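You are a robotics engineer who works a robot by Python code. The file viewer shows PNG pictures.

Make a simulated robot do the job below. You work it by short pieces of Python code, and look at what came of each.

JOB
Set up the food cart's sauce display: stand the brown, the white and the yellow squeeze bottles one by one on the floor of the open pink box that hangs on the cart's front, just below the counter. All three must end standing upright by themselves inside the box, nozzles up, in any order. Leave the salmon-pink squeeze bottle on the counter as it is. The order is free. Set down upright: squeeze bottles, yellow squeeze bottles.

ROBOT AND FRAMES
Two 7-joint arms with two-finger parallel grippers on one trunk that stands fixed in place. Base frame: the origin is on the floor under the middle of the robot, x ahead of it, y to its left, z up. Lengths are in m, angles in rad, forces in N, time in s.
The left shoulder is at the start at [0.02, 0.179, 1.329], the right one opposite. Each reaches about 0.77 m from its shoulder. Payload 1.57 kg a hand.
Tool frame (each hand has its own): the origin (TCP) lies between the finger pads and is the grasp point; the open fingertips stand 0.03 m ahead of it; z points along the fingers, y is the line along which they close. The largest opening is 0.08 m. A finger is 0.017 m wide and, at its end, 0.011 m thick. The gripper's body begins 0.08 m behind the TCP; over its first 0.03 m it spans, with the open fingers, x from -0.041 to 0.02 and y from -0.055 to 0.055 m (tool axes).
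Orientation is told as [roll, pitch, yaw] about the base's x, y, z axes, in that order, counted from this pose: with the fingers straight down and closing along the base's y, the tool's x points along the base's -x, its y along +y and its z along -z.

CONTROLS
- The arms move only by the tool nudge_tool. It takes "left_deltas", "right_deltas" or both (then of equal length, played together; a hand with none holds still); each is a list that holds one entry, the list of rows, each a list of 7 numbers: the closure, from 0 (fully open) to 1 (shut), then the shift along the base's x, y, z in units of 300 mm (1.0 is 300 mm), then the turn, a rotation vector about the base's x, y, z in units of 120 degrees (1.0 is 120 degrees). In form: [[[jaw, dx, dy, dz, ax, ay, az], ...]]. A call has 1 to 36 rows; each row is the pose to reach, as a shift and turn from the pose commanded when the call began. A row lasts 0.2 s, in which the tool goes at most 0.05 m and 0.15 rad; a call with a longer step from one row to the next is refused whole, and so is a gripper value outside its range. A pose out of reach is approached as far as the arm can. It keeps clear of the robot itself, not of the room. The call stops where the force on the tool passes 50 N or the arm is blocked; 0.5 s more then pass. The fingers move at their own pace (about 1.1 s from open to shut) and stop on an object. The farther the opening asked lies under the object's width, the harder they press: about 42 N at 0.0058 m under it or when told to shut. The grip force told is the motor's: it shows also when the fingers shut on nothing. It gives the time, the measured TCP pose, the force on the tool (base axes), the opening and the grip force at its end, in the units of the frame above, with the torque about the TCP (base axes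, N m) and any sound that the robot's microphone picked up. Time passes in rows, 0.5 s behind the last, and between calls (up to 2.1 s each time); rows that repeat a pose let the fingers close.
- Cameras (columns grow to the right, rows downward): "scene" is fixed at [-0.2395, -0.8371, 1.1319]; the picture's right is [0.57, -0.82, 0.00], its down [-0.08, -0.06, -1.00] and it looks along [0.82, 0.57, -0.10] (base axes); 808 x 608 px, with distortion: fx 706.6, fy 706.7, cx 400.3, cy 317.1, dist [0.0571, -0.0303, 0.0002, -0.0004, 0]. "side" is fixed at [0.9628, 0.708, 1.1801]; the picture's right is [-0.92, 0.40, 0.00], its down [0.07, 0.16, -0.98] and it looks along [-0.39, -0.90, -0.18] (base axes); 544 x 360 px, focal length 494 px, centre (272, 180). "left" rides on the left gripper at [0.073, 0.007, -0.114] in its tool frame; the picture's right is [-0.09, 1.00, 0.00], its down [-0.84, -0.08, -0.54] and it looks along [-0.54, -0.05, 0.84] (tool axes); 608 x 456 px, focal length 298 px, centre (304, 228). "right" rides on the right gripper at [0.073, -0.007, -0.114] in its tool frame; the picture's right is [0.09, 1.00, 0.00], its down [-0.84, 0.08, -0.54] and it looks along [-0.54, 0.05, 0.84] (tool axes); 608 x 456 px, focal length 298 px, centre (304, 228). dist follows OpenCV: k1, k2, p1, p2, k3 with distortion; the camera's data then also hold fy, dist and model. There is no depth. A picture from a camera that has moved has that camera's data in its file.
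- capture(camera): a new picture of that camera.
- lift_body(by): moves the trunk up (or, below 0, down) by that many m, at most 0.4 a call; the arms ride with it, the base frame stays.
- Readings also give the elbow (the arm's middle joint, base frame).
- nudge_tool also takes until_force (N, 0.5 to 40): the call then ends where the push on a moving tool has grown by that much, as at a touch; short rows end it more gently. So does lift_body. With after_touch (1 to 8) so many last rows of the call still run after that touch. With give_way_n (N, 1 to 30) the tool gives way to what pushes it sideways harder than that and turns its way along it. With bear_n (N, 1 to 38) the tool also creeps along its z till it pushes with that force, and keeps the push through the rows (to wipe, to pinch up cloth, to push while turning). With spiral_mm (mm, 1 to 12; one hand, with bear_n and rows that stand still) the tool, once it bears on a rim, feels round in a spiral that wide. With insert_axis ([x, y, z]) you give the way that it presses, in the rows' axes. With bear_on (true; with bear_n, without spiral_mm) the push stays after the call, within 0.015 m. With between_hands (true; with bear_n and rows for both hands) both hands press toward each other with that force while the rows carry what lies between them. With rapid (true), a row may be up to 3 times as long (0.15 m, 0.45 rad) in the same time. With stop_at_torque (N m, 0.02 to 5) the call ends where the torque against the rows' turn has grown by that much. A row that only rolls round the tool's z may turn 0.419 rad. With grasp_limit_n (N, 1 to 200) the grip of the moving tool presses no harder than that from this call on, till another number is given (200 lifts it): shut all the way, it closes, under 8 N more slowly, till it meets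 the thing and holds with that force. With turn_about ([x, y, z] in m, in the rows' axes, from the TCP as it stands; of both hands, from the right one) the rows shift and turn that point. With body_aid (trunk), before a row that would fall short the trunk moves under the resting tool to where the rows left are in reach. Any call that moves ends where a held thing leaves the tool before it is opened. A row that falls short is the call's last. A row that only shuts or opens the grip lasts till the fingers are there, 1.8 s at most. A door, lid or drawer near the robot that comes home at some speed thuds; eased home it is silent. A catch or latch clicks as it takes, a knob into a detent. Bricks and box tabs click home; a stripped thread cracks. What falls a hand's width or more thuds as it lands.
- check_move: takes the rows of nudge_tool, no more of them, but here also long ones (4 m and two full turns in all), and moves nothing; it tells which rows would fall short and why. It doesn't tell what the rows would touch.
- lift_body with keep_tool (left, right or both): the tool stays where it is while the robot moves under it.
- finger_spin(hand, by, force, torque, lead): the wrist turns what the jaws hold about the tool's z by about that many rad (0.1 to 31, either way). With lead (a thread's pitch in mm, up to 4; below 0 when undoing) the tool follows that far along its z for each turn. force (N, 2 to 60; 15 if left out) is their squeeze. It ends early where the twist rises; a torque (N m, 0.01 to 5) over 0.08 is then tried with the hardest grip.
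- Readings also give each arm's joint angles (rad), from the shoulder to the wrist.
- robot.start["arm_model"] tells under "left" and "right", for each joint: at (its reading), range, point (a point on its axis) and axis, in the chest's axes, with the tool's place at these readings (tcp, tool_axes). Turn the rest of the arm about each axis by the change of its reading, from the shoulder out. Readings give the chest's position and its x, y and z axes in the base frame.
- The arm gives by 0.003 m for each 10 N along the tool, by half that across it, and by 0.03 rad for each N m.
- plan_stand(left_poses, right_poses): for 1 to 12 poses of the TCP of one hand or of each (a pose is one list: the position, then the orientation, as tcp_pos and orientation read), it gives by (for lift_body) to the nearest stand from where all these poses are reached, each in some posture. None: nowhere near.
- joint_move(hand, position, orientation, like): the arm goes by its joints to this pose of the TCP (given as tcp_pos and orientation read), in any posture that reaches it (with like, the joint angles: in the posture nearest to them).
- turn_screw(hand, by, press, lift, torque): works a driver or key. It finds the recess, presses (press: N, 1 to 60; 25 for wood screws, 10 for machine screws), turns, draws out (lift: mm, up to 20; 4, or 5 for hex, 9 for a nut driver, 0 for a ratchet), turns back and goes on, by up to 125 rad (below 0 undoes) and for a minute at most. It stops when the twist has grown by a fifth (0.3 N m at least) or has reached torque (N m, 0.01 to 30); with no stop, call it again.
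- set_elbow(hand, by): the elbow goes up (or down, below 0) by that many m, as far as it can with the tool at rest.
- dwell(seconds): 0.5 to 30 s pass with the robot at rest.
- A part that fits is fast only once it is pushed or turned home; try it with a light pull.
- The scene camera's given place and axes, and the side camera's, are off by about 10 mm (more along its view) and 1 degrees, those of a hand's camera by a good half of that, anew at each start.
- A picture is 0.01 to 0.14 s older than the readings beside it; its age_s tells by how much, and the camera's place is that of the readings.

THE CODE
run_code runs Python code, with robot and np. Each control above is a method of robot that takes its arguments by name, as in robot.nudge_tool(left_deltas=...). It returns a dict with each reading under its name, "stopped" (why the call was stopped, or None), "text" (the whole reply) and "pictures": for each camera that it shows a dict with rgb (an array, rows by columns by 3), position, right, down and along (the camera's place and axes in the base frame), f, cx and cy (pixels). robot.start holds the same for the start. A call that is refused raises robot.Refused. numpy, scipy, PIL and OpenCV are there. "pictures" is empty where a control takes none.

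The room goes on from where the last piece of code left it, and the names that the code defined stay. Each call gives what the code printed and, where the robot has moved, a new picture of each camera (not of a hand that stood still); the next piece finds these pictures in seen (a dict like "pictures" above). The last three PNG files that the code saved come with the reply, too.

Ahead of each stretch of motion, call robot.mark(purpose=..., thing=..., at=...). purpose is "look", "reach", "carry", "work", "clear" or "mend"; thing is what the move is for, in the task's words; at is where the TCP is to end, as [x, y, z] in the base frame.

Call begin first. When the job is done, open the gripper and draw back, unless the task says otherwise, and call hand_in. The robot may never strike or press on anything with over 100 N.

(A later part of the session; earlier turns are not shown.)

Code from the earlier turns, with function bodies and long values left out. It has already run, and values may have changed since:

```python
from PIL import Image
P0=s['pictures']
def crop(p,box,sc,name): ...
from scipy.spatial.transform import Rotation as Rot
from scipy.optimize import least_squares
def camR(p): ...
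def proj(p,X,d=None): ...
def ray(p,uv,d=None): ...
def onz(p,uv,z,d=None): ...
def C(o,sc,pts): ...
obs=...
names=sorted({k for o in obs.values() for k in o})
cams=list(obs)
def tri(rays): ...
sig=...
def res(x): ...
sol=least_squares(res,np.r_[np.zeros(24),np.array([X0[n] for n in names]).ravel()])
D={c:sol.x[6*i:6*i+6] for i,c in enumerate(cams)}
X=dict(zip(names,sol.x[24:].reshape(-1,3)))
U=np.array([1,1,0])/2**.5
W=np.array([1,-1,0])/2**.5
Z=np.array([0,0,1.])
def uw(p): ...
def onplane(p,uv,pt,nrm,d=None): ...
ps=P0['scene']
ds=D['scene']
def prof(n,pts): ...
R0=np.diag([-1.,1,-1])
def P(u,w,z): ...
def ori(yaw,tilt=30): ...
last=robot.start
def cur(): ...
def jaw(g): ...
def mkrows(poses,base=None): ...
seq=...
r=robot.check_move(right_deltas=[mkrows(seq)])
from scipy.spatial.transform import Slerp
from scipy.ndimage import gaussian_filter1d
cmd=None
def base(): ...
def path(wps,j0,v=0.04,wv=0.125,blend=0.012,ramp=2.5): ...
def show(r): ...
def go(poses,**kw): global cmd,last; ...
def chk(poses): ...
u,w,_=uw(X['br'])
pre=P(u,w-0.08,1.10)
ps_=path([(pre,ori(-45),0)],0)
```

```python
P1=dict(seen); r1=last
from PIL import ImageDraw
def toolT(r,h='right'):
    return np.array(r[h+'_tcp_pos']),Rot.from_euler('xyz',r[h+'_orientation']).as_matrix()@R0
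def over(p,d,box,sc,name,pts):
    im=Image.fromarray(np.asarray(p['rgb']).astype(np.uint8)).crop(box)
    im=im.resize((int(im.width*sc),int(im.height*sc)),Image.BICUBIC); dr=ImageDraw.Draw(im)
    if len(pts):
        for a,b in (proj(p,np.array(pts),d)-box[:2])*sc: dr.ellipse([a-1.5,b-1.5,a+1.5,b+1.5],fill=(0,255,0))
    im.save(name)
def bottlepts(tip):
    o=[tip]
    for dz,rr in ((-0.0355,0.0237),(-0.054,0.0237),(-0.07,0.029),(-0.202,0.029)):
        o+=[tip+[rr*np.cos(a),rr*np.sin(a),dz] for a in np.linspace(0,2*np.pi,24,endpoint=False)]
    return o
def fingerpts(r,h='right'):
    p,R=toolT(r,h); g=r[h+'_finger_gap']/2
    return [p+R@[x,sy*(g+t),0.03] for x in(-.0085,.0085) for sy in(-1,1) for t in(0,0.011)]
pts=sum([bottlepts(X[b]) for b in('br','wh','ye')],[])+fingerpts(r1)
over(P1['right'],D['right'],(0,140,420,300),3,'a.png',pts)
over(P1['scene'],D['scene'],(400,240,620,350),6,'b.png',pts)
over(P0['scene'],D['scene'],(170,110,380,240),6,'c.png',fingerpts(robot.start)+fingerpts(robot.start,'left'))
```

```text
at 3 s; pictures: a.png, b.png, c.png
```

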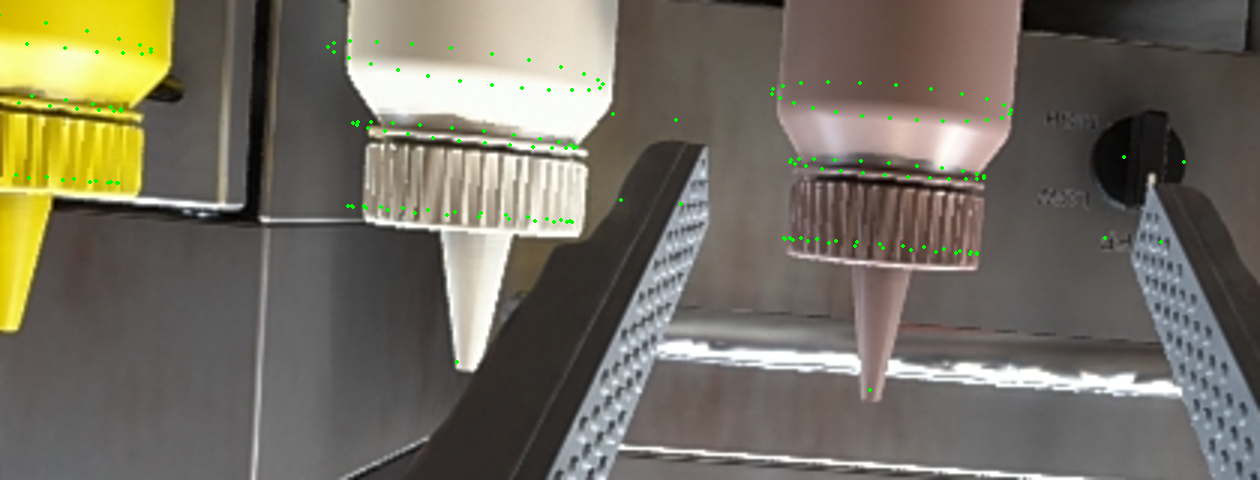

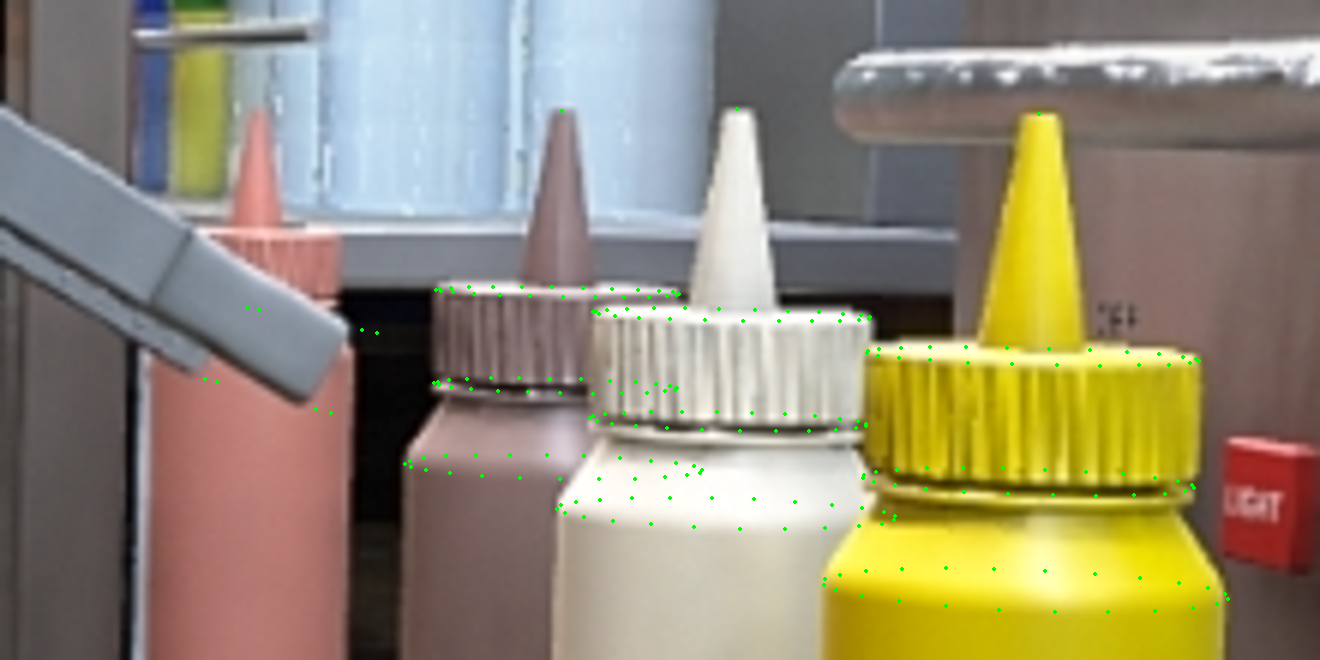

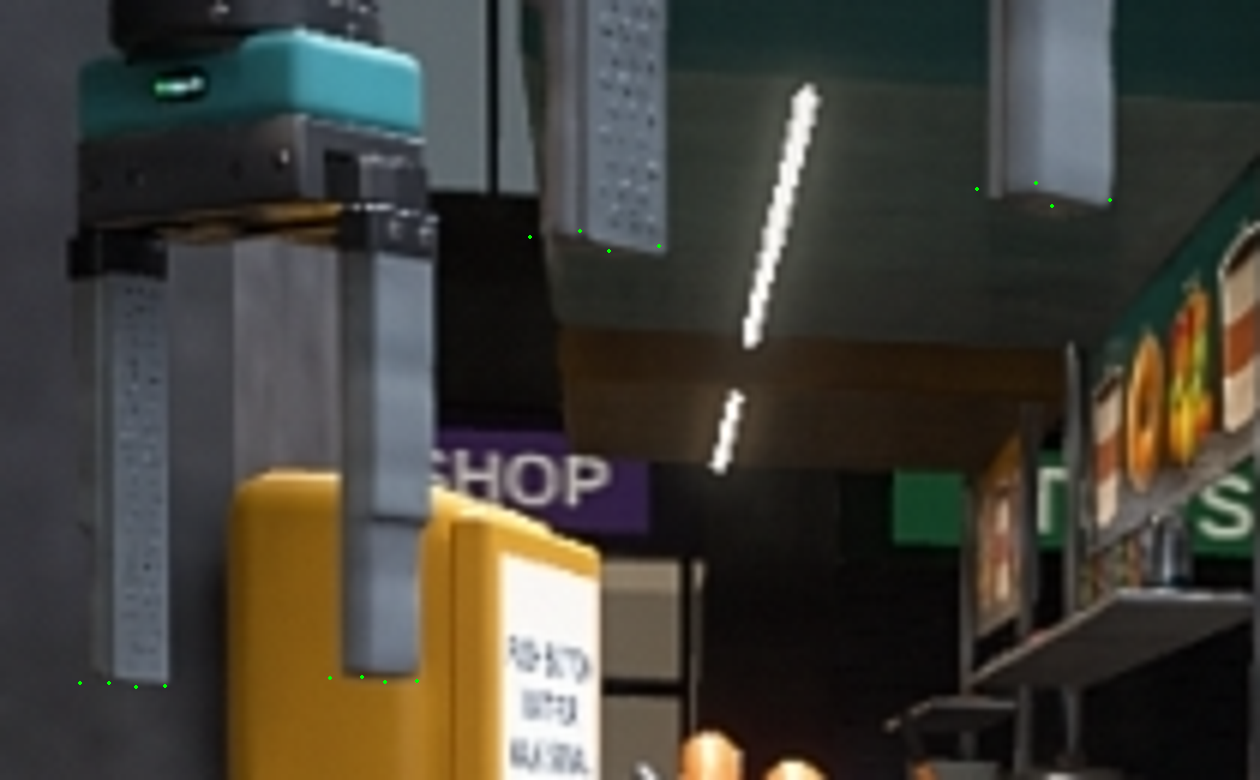

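```python
extra=[('right',P1['right'],C((0,140),3,dict(br=(872,400),wh=(466,371),ye=(7,330))))]
def tp(r,v,h='right'):
    p,R=toolT(r,h); return p+R@np.array(v)
known=[('right',P1['right'],tp(r1,[0,-.04,.03]),(709/3,140+186/3),1.5),('right',P1['right'],tp(r1,[0,.04,.03]),(1141/3,140+220/3),1.5),
 ('scene',P0['scene'],tp(robot.start,[0,.04,.03]),(170+625/6,110+244/6),1.0),('scene',P0['scene'],tp(robot.start,[0,.04,.03],'left'),(170+141/6,110+680/6),1.0),
 ('scene',P1['scene'],tp(r1,[0,-.047,.03]),(400+330/6,240+366/6),1.0)]
def res(x):
    r=[]; X=dict(zip(names,x[24:].reshape(-1,3))); Dd={c:x[6*i:6*i+6] for i,c in enumerate(cams)}
    for c in cams:
        r+=list(Dd[c]/np.array(sig[c]))
        for n,uv in obs[c].items(): r+=list((proj(P0[c],X[n],Dd[c])[0]-uv)/0.6)
    for c,p,o in extra:
        for n,uv in o.items(): r+=list((proj(p,X[n],Dd[c])[0]-uv)/1.0)
    for c,p,Q,uv,s_ in known: r+=list((proj(p,Q,Dd[c])[0]-uv)/s_)
    return np.array(r)
sol=least_squares(res,sol.x)
D={c:sol.x[6*i:6*i+6] for i,c in enumerate(cams)}
X=dict(zip(names,sol.x[24:].reshape(-1,3)))
print(sol.cost,D); print(sol.fun[-16:])
for n in names: print(n,uw(X[n]))
pts=sum([bottlepts(X[b]) for b in('br','wh','ye')],[])+fingerpts(r1)
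over(P1['right'],D['right'],(0,140,420,300),3,'a.png',pts)
```

```text
11.848296449013425 {'scene': array([ 0.0032,  0.0033, -0.0091, -0.019 ,  0.0011,  0.0197]), 'side': array([-0.0015,  0.0045,  0.0052,  0.0081, -0.0022, -0.0003]), 'left': array([ 0.0005,  0.0014, -0.0005,  0.0028, -0.0016,  0.0032]), 'right': array([-0.0054, -0.006 , -0.005 , -0.0065,  0.0041,  0.0044])}
[-0.1942 -0.243   0.0558 -0.1164 -0.6765 -0.1367  0.6187 -0.4773 -0.8067 -0.1037 -0.4725  0.0006  0.2204 -0.0176 -0.5126  0.3344]
A [0.0515 0.5146 0.8293]
Ab [0.0528 0.5149 0.7404]
B [0.0516 0.5947 0.8292]
Bb [0.0513 0.5954 0.7409]
C [0.3154 0.5961 0.8291]
D [0.3165 0.5145 0.83  ]
Db [0.3166 0.5155 0.7418]
br [0.0395 0.6811 1.1343]
pf [0.3056 0.608  0.9087]
pn [0.0569 0.6087 0.9077]
wh [-0.0609  0.681   1.1346]
ye [-0.1752  0.6866  1.1339]
at 3 s; pictures: a.png
```

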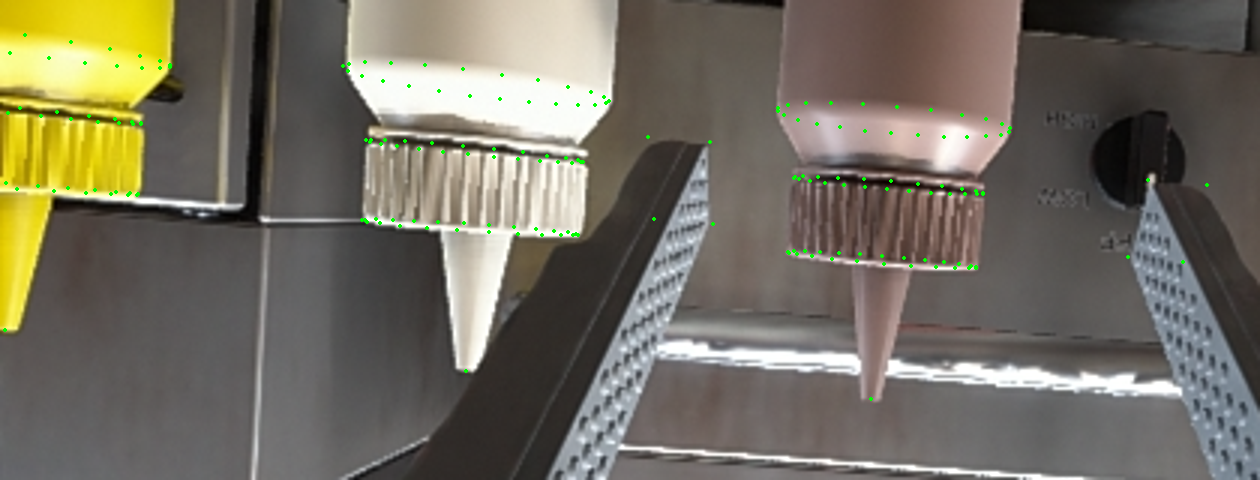

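```python
def grasp_pt(b):
    u,w,_=uw(X[b]); return P(u-0.001,w-0.002,1.0905)
g=grasp_pt('br')
robot.mark(purpose='reach',thing='brown squeeze bottle',at=list(map(float,g)))
ps_=path([(g-0.04*W+0.003*Z,ori(-45),0),(g,ori(-45),0)],0,v=0.025,ramp=2)
ps_.append((g,ori(-45),1.0))
go(ps_,grasp_limit_n=20)
```

```text
stopped None t 7.2 uwz [0.0398 0.6792 1.0904] ori [ -0.1719 -59.8741 -44.8626] F [-0.3, -0.1, -0.1] T [0.02, 0.04, 0.01] gap 0.0473 grip 20.9
  q [-1.105, 2.29, 0.351, 1.712, 0.49, -1.021, 2.304] elbow [0.2097, -0.3933, 1.3938] chest [0.0013, 0.001, 1.3292] left [0.4635, -0.0084, 1.2093]
   {"right joints allow a turn about the tool's z of": [0.698, -5.585]}
at 7 s; pictures: scene, right, side
```

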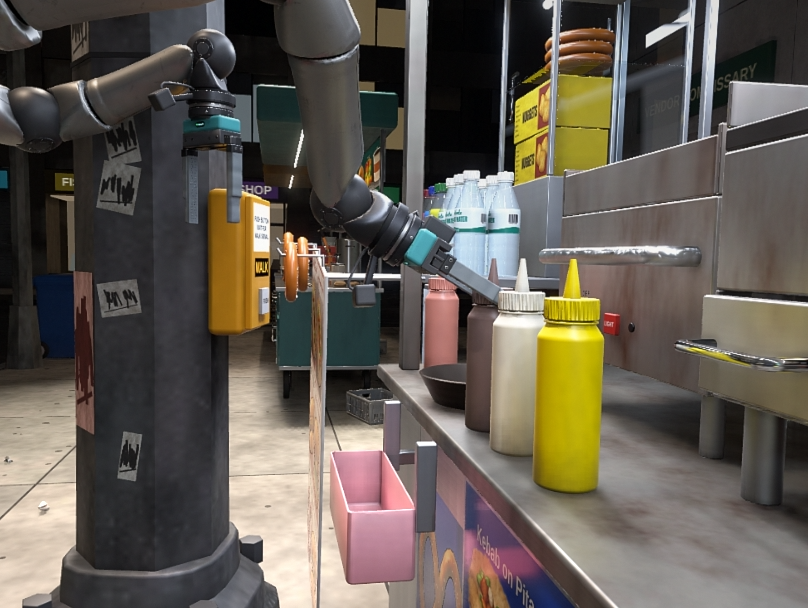

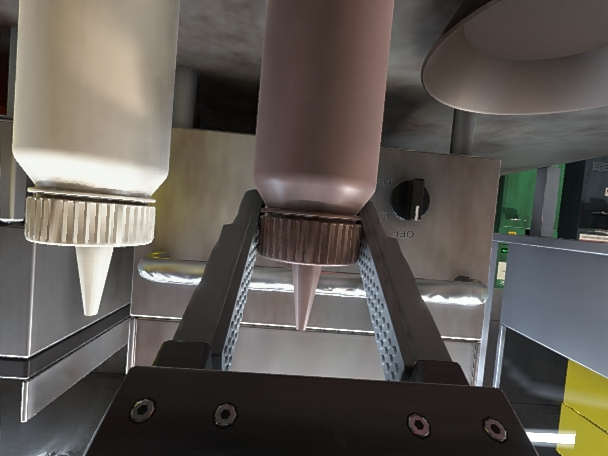

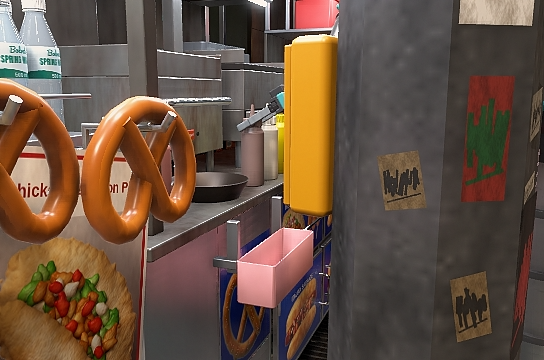

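```python
Pg=dict(seen); rg=last
WB=0.555
def slot(us,yaw,z,wb=None):
    a=np.array([np.cos(np.radians(yaw)),np.sin(np.radians(yaw)),0]); return P(us,wb or WB,z)-0.002*a
hov=slot(0.264,-12,1.008)
ps_=path([(g+0.03*Z-0.004*W,ori(-45),1),(P(0.065,0.60,1.122),ori(-36),1),(P(0.15,0.553,1.11),ori(-24),1),(slot(0.245,-14,1.06),ori(-14),1),(hov,ori(-12),1)],1,v=0.032,ramp=3)
if chk(ps_):
    robot.mark(purpose='carry',thing='brown squeeze bottle',at=list(map(float,slot(0.264,-12,0.904))))
    go(ps_)
```

```text
15 right hand would fall short: row 10, 11, 12, 13, 14, 15 (row 10: joint 1, 2 at its end (1 is at the shoulder); short by 0.005 m and 0.0 rad; another posture of the arm reaches the last pose; with body_aid the robot looks for a place from which the rows are in reach)
at 7 s; pictures: scene, side
```

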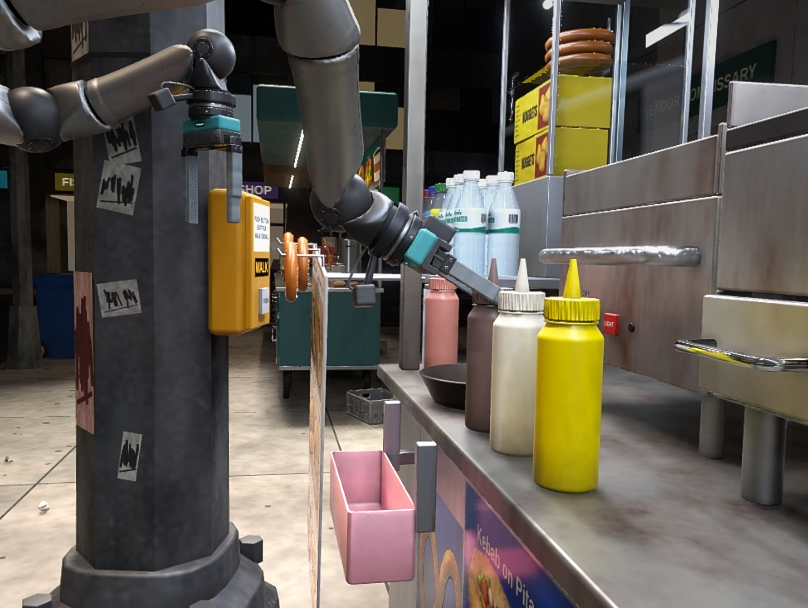

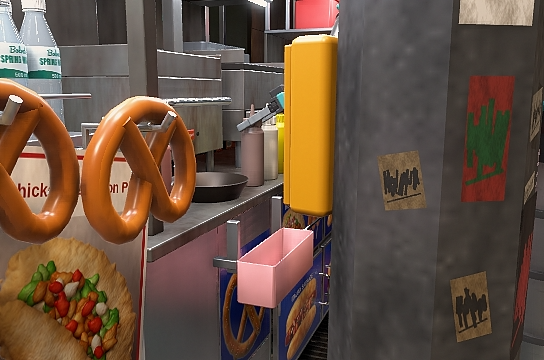

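```python
AM=robot.start['arm_model']['right']
def fk(q,am=AM):
    R=np.eye(3);t=np.zeros(3);pts=[]
    for i in range(7):
        a=np.array(am['axis'][i]);a=a/np.linalg.norm(a);p=np.array(am['point'][i]); pts.append(R@p+t)
        Ri=Rot.from_rotvec(a*(q[i]-am['at'][i])).as_matrix()
        t=R@(p-Ri@p)+t; R=R@Ri
    return R@np.array(am['tcp'])+t,R@np.array(am['tool_axes']).T,pts
lo,hi=np.array(AM['range']).T
def ik(p,r,q0,cz=1.329,m=0.04):
    Rt=r.as_matrix()@R0
    def f(q):
        a,R,_=fk(q); return np.r_[a+[0,0,cz]-p,0.2*Rot.from_matrix(R@Rt.T).as_rotvec(),1e-3*(q-q0)]
    s=least_squares(f,np.clip(q0,lo+m+1e-6,hi-m-1e-6),bounds=(lo+m,hi-m)); return s.x,np.linalg.norm(s.fun[:6])
q0=np.array(last['right_joint angles']); print(fk(q0)[0]+[0,0,1.329],last['right_tcp_pos'])
for dz in (0,-.1,-.15,-.2,-.25,-.3):
    print(dz,[[round(ik(slot(us,yw,0.90),ori(yw),q0,1.329+dz)[1],3) for yw in(-45,-12,10)] for us in(0.264,0.184,0.104)])
for yw,uu,ww in((-10,0.04,0.56),(0,0.04,0.56),(10,0.04,0.555),(20,0.04,0.555),(10,0.0,0.54),(20,0.0,0.52)):
    ps_=path([(g+0.03*Z-0.004*W,ori(-45),1),(P(uu,ww,1.122),ori(yw),1),(P(0.15,0.553,1.09),ori(yw),1),(hov,ori(-5),1),(slot(0.264,-5,0.9),ori(-5),1)],1,v=0.034,ramp=3)
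    print(yw,uu,ww,end=' ');chk(ps_)
```

```text
[ 0.5086 -0.4519  1.0911] [0.5084, -0.4521, 1.0904]
0 [[np.float64(0.198), np.float64(0.169), np.float64(0.158)], [np.float64(0.161), np.float64(0.136), np.float64(0.128)], [np.float64(0.132), np.float64(0.113), np.float64(0.105)]]
-0.1 [[np.float64(0.134), np.float64(0.094), np.float64(0.078)], [np.float64(0.094), np.float64(0.057), np.float64(0.045)], [np.float64(0.061), np.float64(0.034), np.float64(0.023)]]
-0.15 [[np.float64(0.108), np.float64(0.06), np.float64(0.04)], [np.float64(0.064), np.float64(0.021), np.float64(0.005)], [np.float64(0.029), np.float64(0.0), np.float64(0.0)]]
-0.2 [[np.float64(0.084), np.float64(0.03), np.float64(0.004)], [np.float64(0.039), np.float64(0.0), np.float64(0.0)], [np.float64(0.0), np.float64(0.0), np.float64(0.0)]]
-0.25 [[np.float64(0.065), np.float64(0.004), np.float64(0.0)], [np.float64(0.017), np.float64(0.0), np.float64(0.0)], [np.float64(0.0), np.float64(0.0), np.float64(0.0)]]
-0.3 [[np.float64(0.05), np.float64(0.0), np.float64(0.0)], [np.float64(0.0), np.float64(0.0), np.float64(0.0)], [np.float64(0.0), np.float64(0.0), np.float64(0.0)]]
-10 0.04 0.56 20 every row is in reach
0 0.04 0.56 21 every row is in reach
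10 0.04 0.555 23 right hand would fall short: row 16, 17, 18, 19, 20, 21, 22, 23 (row 16: joint 1, 2 at its end (1 is at the shoulder); short by 0.004 m and 0.0 rad; another posture of the arm reaches the last pose; with body_aid the robot looks for a place from which the rows are in reach)
20 0.04 0.555 24 right hand would fall short: row 18, 19, 20, 21, 22, 23, 24 (row 18: joint 1, 2 at its end (1 is at the shoulder); short by 0.031 m and 0.087 rad; another posture of the arm reaches the last pose; with body_aid the robot looks for a place from which the rows are in reach)
10 0.0 0.54 24 right hand would fall short: row 18, 19, 20, 21, 22, 23, 24 (row 18: joint 1, 2 at its end (1 is at the shoulder); short by 0.036 m and 0.07 rad; another posture of the arm reaches the last pose; with body_aid the robot looks for a place from which the rows are in reach)
20 0.0 0.52 25 right hand would fall short: row 19, 20, 21, 22, 23, 24, 25 (row 19: joint 1, 2 at its end (1 is at the shoulder); short by 0.03 m and 0.087 rad; another posture of the arm reaches the last pose; with body_aid the robot looks for a place from which the rows are in reach)
at 7 s; pictures: scene, side
```

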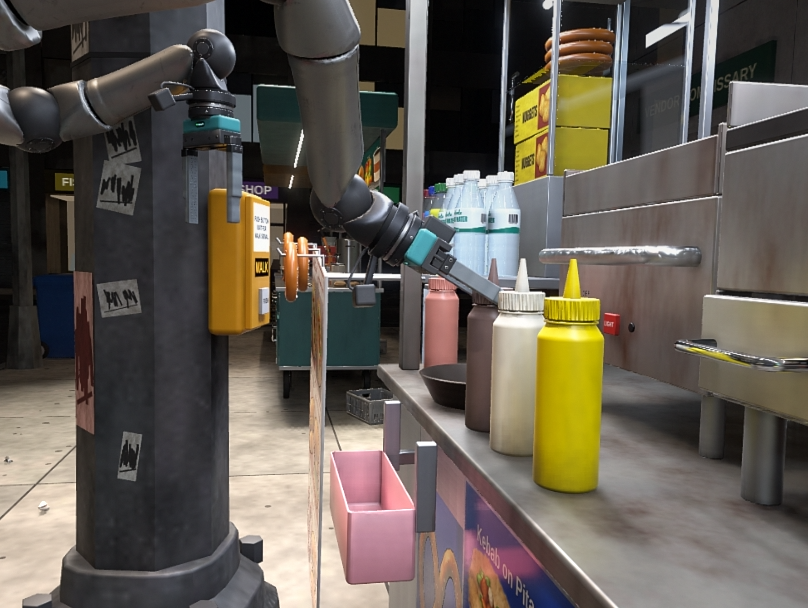

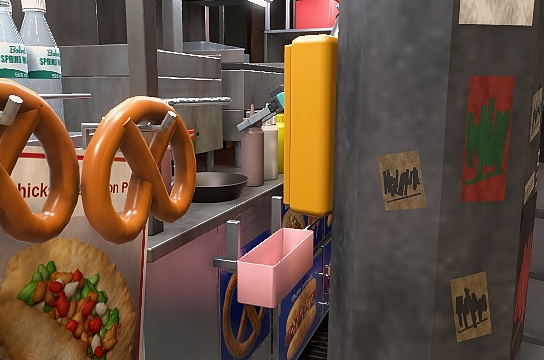

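```python
def carry1(yw,uu,ww,zend=1.03,v=0.03):
    return path([(g+0.03*Z-0.004*W,ori(-45),1),(P(uu,ww,1.124),ori(yw),1),(P(0.15,0.548,1.105),ori(yw),1),(slot(0.245,-10,1.07,0.552),ori(-9),1),(slot(0.264,-10,zend),ori(-10),1)],1,v=v,wv=0.11,ramp=3)
for yw in(-15,-10,-5,0):
  for uu,ww in((0.03,0.555),(0.045,0.555),(0.06,0.555)):
    ps_=carry1(yw,uu,ww)+[(slot(0.264,-10,z),ori(-10),1) for z in(1.0,.97,.94,.9)]
    print(yw,uu,ww,len(ps_),robot.check_move(right_deltas=[mkrows(ps_,base())])['text'][:90])
```

```text
-15 0.03 0.555 22 every row is in reach
-15 0.045 0.555 22 right hand would fall short: row 14, 15, 16, 17, 18, 19, 20, 21, 22 (row 14: joint 1, 2 at
-15 0.06 0.555 21 right hand would fall short: row 13, 14, 15, 16, 17, 18, 19, 20, 21 (row 13: joint 1, 2 at
-10 0.03 0.555 23 every row is in reach
-10 0.045 0.555 22 every row is in reach
-10 0.06 0.555 22 right hand would fall short: row 15, 16, 17, 18, 19, 20, 21, 22 (row 15: joint 1, 2 at its
-5 0.03 0.555 24 every row is in reach
-5 0.045 0.555 23 right hand would fall short: row 16, 17, 18, 19, 20, 21, 22, 23 (row 16: joint 1, 2 at its
-5 0.06 0.555 23 right hand would fall short: row 16, 17, 18, 19, 20, 21, 22, 23 (row 16: joint 1, 2 at its
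0 0.03 0.555 25 every row is in reach
0 0.045 0.555 24 every row is in reach
0 0.06 0.555 24 every row is in reach
at 7 s; pictures: scene, side
```

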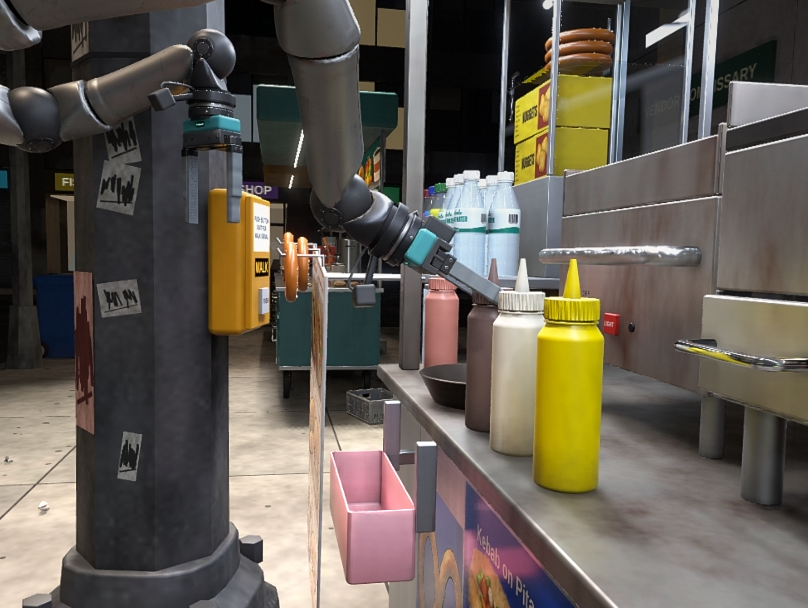

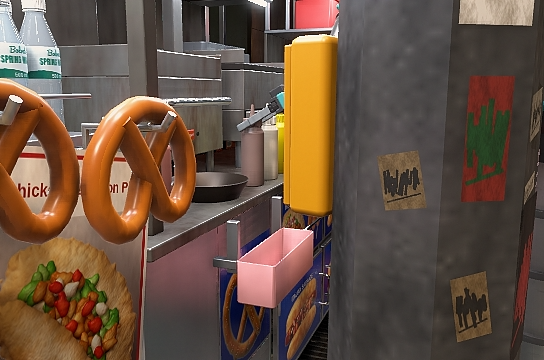

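```python
ps_=carry1(-5,0.03,0.555)
robot.mark(purpose='carry',thing='brown squeeze bottle',at=list(map(float,slot(0.264,-10,0.904))))
r=go(ps_)
```

```text
stopped None t 12.4 uwz [0.2632 0.5544 1.0286] ori [  0.5157 -60.2179 -10.4851] F [-0.9, -0.5, -3.4] T [0.05, 0.0, -0.01] gap 0.0476 grip 20.5
  q [0.492, 0.515, -0.632, 1.635, -0.091, -1.007, 0.935] elbow [0.164, -0.307, 1.1083] chest [0.0016, 0.0007, 1.329] left [0.4638, -0.0087, 1.2092]
   {"right joints allow a turn about the tool's z of": [2.269, -5.236]}
at 12 s; pictures: scene, right, side
```

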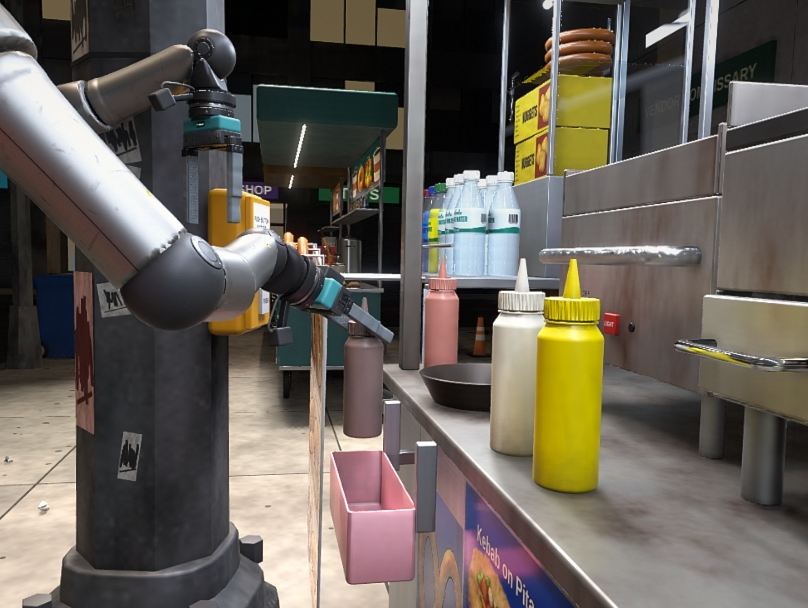

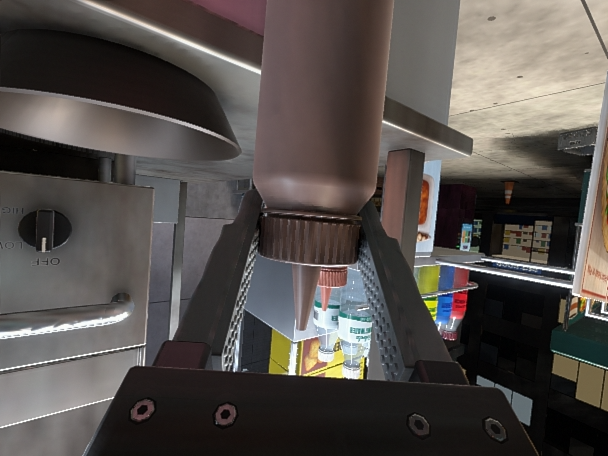

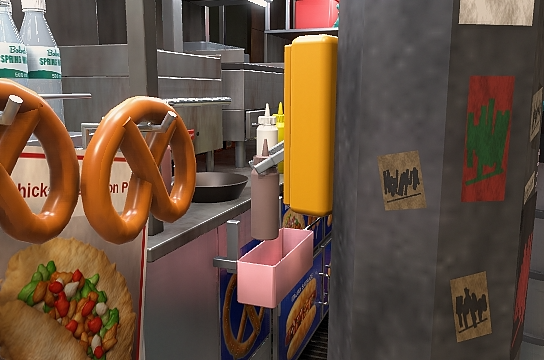

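```python
def held_tip(b,rg,r):
    p,R=toolT(rg); p2,R2=toolT(r)
    return [p2+R2@R.T@(q-p) for q in bottlepts(X[b])]
def boxpts():
    o=[]
    for a,b in('AB','BC','CD','DA'): o+=[X[a]+(X[b]-X[a])*t for t in np.linspace(0,1,8)]
    return o
def hovercheck(b):
    bp=held_tip(b,rg,last); bot=np.mean(bp[-24:],0); print('bottom',uw(bot),'tip',uw(bp[0]))
    ring=[np.array([q[0],q[1],0.8295]) for q in bp[-24:]]
    over(seen['scene'],D['scene'],(310,280,450,540),4.5,'a.png',bp+boxpts()+ring)
    over(seen['side'],D['side'],(210,125,330,290),7,'b.png',bp+boxpts()+ring)
hovercheck('br')
```

```text
bottom [0.2654 0.5564 0.8705] tip [0.2637 0.5561 1.0725]
at 12 s; pictures: a.png, b.png
```

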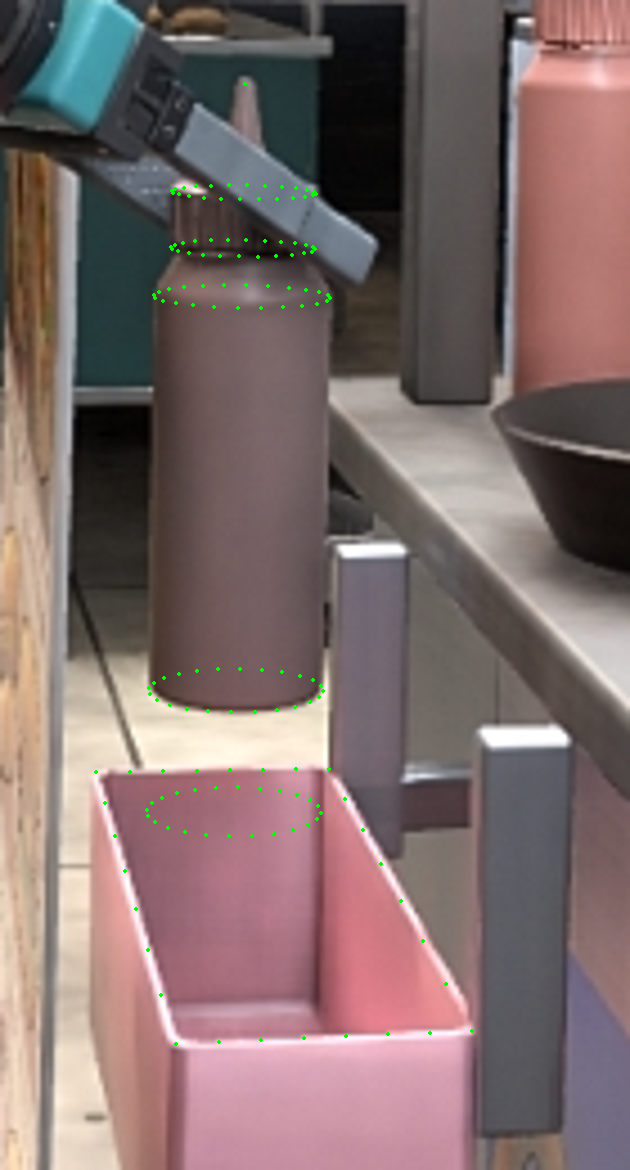

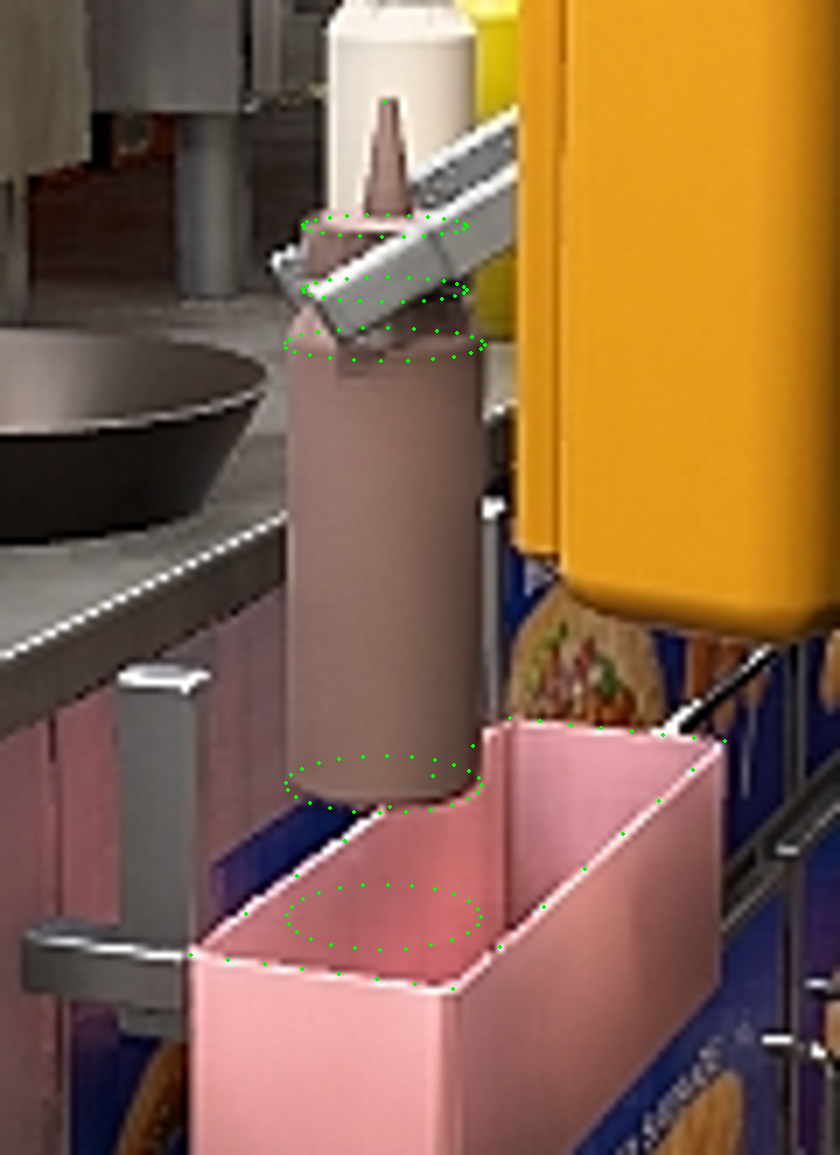

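```python
r=go(path([(slot(0.264,-10,0.917,0.554),ori(-10),1)],1,v=0.028,ramp=2.5))
if not r['stopped'] and abs(r['right_force'][2]+3.4)<1.8:
    r=go([(slot(0.264,-10,z,0.554),ori(-10),1) for z in np.arange(0.9145,0.889,-0.0025)],until_force=2.5)
```

```text
stopped None t 14.3 uwz [0.2642 0.5513 0.9163] ori [ -0.1719 -59.7595 -10.0268] F [-0.6, 0.7, -3.6] T [0.02, 0.02, 0.01] gap 0.0476 grip 20.4
  q [0.422, 0.379, -0.653, 1.258, -0.356, -0.691, 1.117] elbow [0.1541, -0.2715, 1.0847] chest [0.0016, 0.0009, 1.3291] left [0.4638, -0.0085, 1.2092]
   {"right joints allow a turn about the tool's z of": [2.269, -5.411]}
stopped stopped in row 7 (right hand): the force on the tool changed by as much as was asked; the commanded pose now lies on the row's line, as far along as the tool got t 16.2 uwz [0.263  0.5532 0.9052] ori [ -0.0573 -59.8168  -9.9695] F [-0.6, 0.0, -3.5] T [0.03, 0.01, 0.01] gap 0.0476 grip 20.4
  q [0.421, 0.358, -0.646, 1.201, -0.393, -0.648, 1.141] elbow [0.155, -0.2663, 1.083] chest [0.0015, 0.001, 1.3291] left [0.4637, -0.0085, 1.2092]
   {"right joints allow a turn about the tool's z of": [2.269, -5.585], 'stopped in row 7 (right hand)': "the force on the tool changed by as much as was asked; the commanded pose now lies on the row's line, as far along as the tool got"}
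at 16 s; pictures: scene, right, side
```

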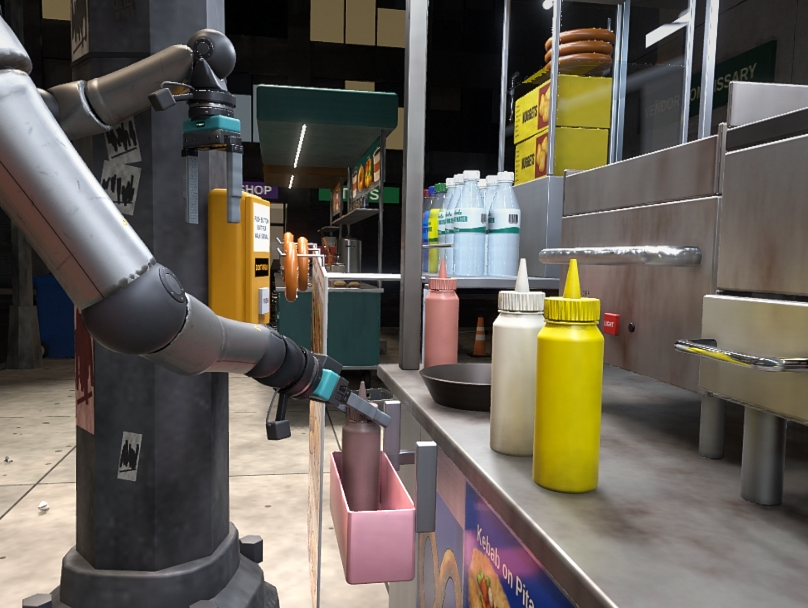

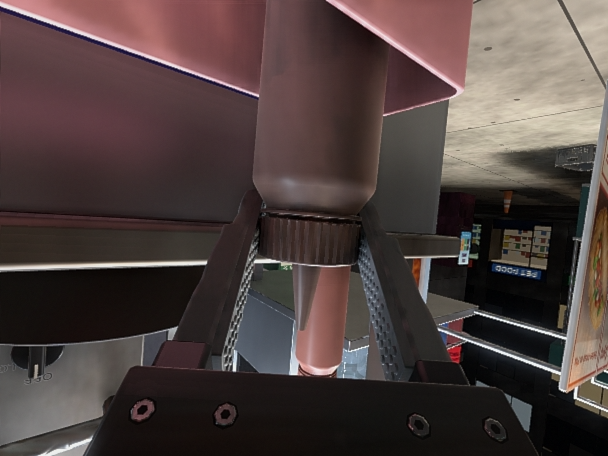

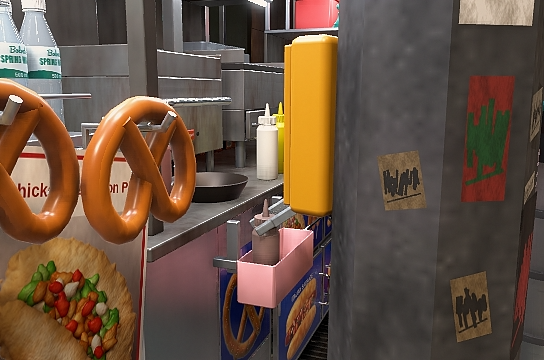

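```python
p,rr=cur()
r=go([(p-0.0015*Z,rr,1)])
if r['right_force'][2]>-2.0:
    p,rr=base()
    robot.mark(purpose='clear',thing='brown squeeze bottle',at=list(map(float,p)))
    r=go([(p,rr,jaw(0.064))])
```

```text
stopped None t 16.5 uwz [0.2638 0.5527 0.9049] ori [ -0.4584 -60.1033  -9.7403] F [-0.3, 0.2, -1.7] T [-0.02, -0.01, -0.03] gap 0.0476 grip 20.4
  q [0.421, 0.354, -0.644, 1.199, -0.401, -0.648, 1.145] elbow [0.1538, -0.2642, 1.0829] chest [0.0014, 0.001, 1.3291] left [0.4636, -0.0085, 1.2093]
   {"right joints allow a turn about the tool's z of": [2.269, -5.585]}
stopped None t 17.3 uwz [0.2633 0.5528 0.904 ] ori [ -0.4584 -60.1033  -9.7403] F [-0.2, 0.4, -0.2] T [0.01, -0.02, 0.01] gap 0.0643 grip 0.1
  q [0.421, 0.353, -0.644, 1.194, -0.405, -0.644, 1.147] elbow [0.1538, -0.2642, 1.0829] chest [0.0013, 0.001, 1.3291] left [0.4634, -0.0084, 1.2093]
   {"right joints allow a turn about the tool's z of": [2.269, -5.585]}
at 17 s; pictures: scene, right, side
```

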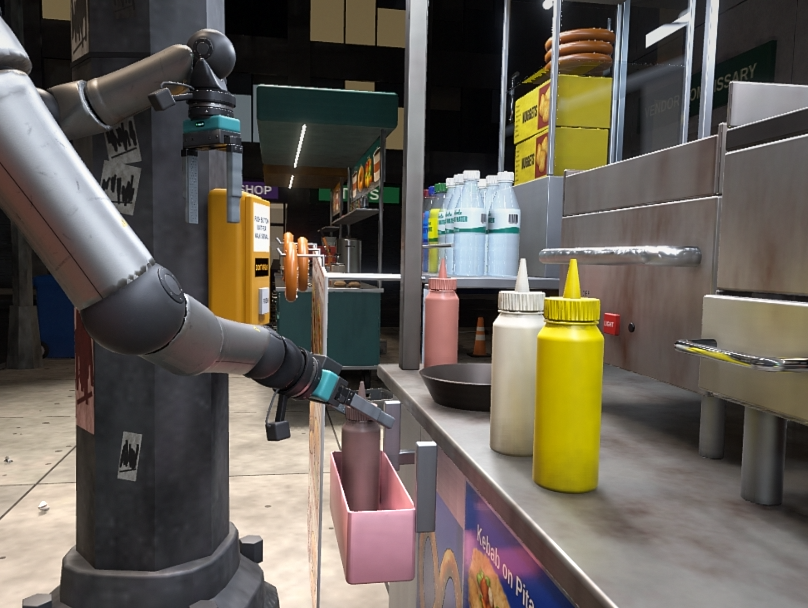

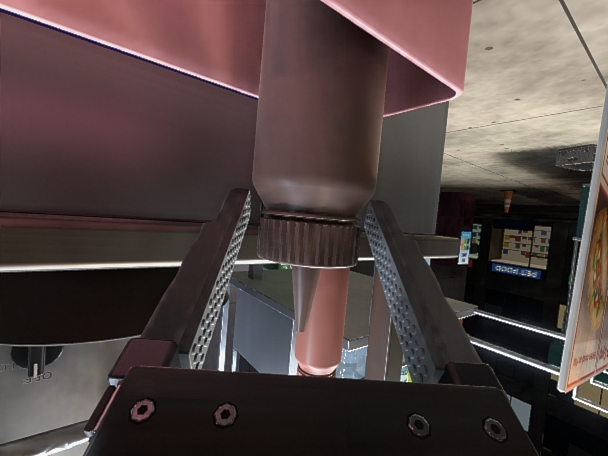

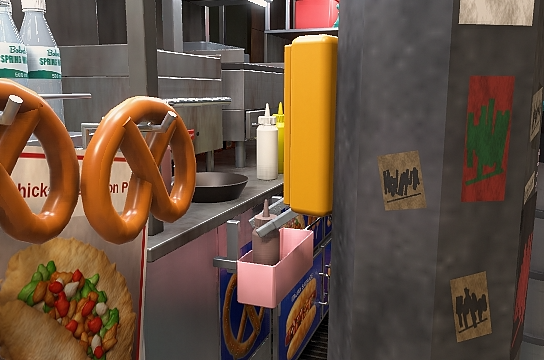

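```python
print(proj(Pg['right'],X['wh'],D['right']))
over(Pg['right'],D['right'],(0,120,420,350),3,'a.png',bottlepts(X['wh'])+bottlepts(X['br']))
def adir(yaw): return np.array([np.cos(np.radians(yaw)),np.sin(np.radians(yaw)),0])
p,rr=base(); j=jaw(0.064)
g=grasp_pt('wh')+0.0005*U; yg=-40
back=p-0.05*adir(-10)+0.05*Z
toW=path([(back,ori(-10),j),(P(0.06,0.525,1.06),ori(-26),0),(g-0.105*adir(yg)+0.012*Z,ori(yg),0),(g-0.04*adir(yg)+0.003*Z,ori(yg),0),(g,ori(yg),0)],j,v=0.036,ramp=3.5)
def carry(g,yg,us,yp,zend=1.02):
    u,w,_=uw(g)
    return [(g+0.03*Z-0.004*W,ori(yg),1),(P(u+0.06,0.61,1.125),ori(yg*.7+yp*.3),1),(P(us-0.06,0.553,1.112),ori(yp),1),(slot(us-0.004,yp,1.085,0.554),ori(yp),1),(slot(us,yp,zend),ori(yp),1)]
chk(toW+carry(g,yg,0.182,-30)+[(slot(0.182,-30,0.9),ori(-30),1)])
for q,_,jj in toW: print(uw(q),round(jj,2))
```

```text
[[ 89.0169 319.3652]]
25 every row is in reach
[0.261  0.5504 0.9071] 0.2
[0.2551 0.5419 0.9174] 0.2
[0.2452 0.5279 0.9346] 0.2
[0.2283 0.5141 0.9562] 0.19
[0.2004 0.5147 0.9744] 0.16
[0.1715 0.5168 0.992 ] 0.13
[0.1425 0.5189 1.0097] 0.09
[0.1135 0.5211 1.0274] 0.06
[0.0846 0.5232 1.045 ] 0.03
[0.0553 0.5275 1.0609] 0.0
[0.025  0.5383 1.0714] 0.0
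[-0.0054  0.5498  1.0813] 0.0
[-0.0359  0.5613  1.0912] 0.0
[-0.0635  0.5746  1.0999] 0.0
[-0.068   0.6032  1.0985] 0.0
[-0.0652  0.6356  1.0942] 0.0
[-0.063   0.6597  1.092 ] 0.0
[-0.0618  0.6741  1.0909] 0.0
[-0.0614  0.679   1.0905] 0.0
at 17 s; pictures: scene, side, a.png
```

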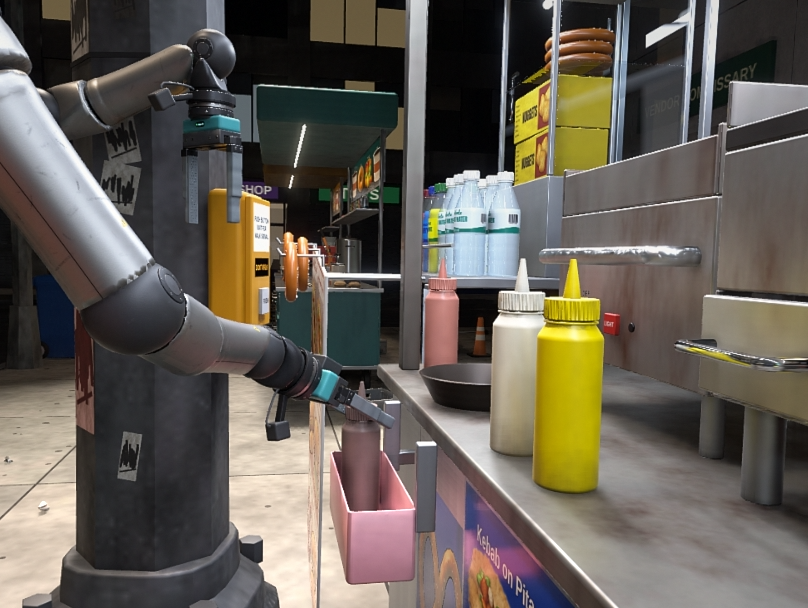

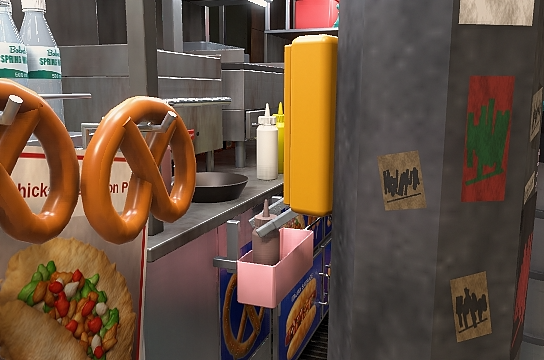

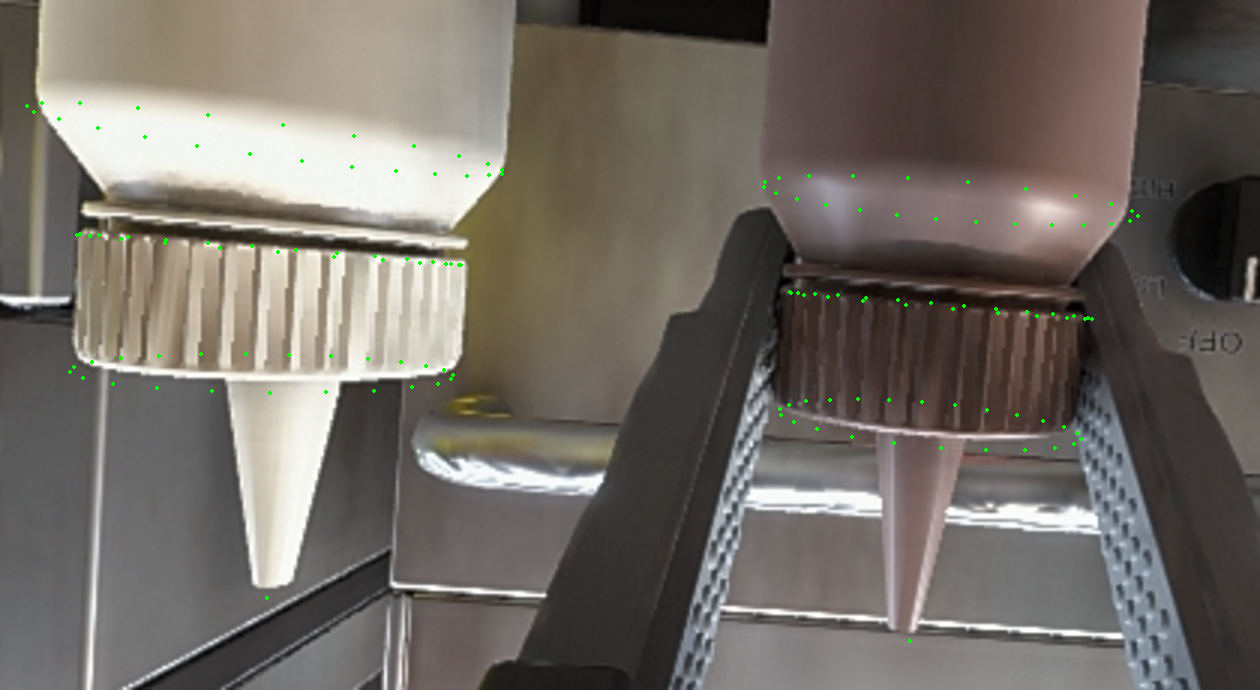

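```python
robot.mark(purpose='reach',thing='white squeeze bottle',at=list(map(float,g)))
r=go(toW+[(g,ori(yg),1.0)],grasp_limit_n=20); rg=r
```

```text
stopped None t 23.5 uwz [-0.0596  0.6792  1.0897] ori [  0.3438 -60.1606 -40.107 ] F [0.7, -0.1, 1.4] T [-0.01, -0.02, 0.01] gap 0.047 grip 17.0
  q [-0.154, 1.155, 0.033, 1.852, 0.183, -1.026, 1.232] elbow [0.029, -0.4476, 1.2047] chest [-0.0004, -0.0007, 1.3291] left [0.4635, -0.0084, 1.2093]
   {"right joints allow a turn about the tool's z of": [5.585, -4.712]}
at 24 s; pictures: scene, right, side
```

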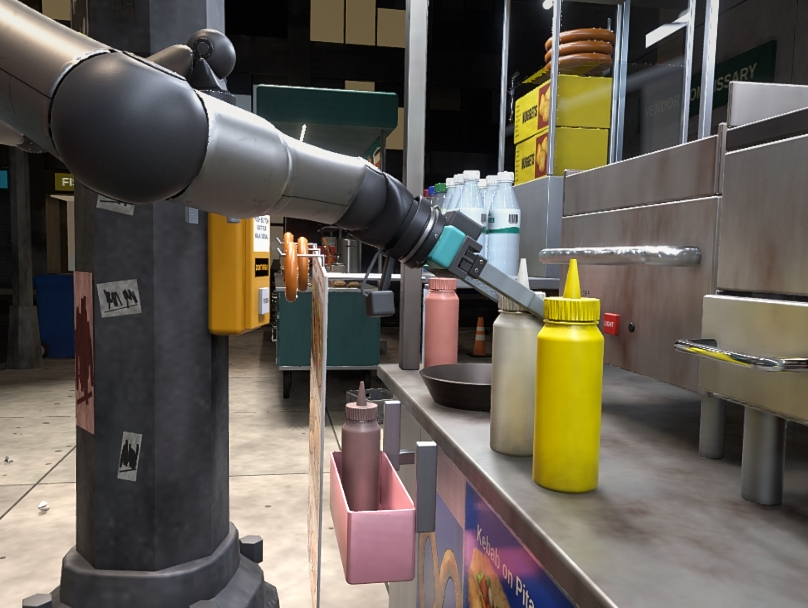

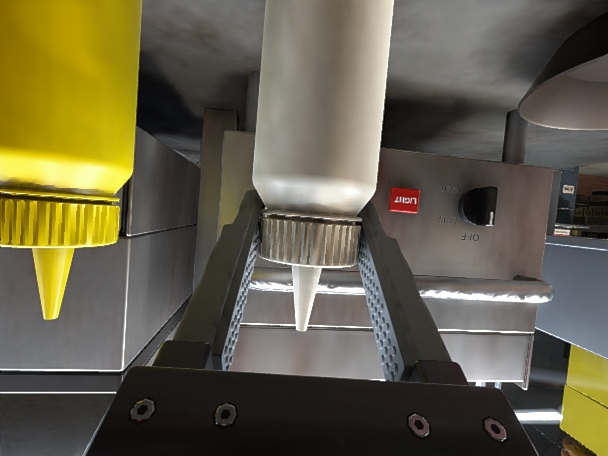

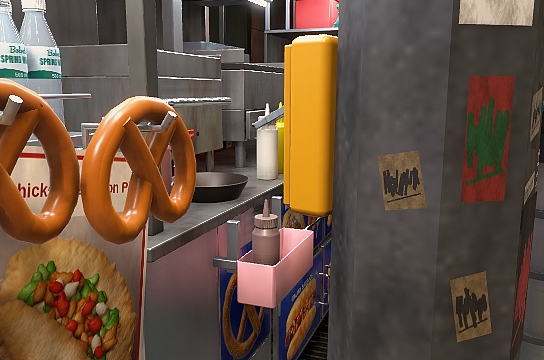

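```python
Pw=dict(seen)
ps_=path(carry(g,yg,0.182,-30,1.015),1,v=0.03,ramp=3)
if chk(ps_+[(slot(0.182,-30,0.9),ori(-30),1)]):
    robot.mark(purpose='carry',thing='white squeeze bottle',at=list(map(float,slot(0.182,-30,0.904))))
    r=go(ps_)
```

```text
17 every row is in reach
stopped None t 27.2 uwz [0.1824 0.5522 1.0126] ori [  0.1719 -60.3898 -30.023 ] F [-0.2, 0.1, -4.0] T [-0.03, -0.01, -0.02] gap 0.047 grip 16.2
  q [0.382, 0.56, -0.646, 1.759, -0.304, -1.307, 1.237] elbow [0.1384, -0.3218, 1.0974] chest [-0.0001, -0.0009, 1.3293] left [0.4637, -0.0087, 1.2092]
   {"right joints allow a turn about the tool's z of": [2.443, -5.411]}
at 27 s; pictures: scene, right, side
```

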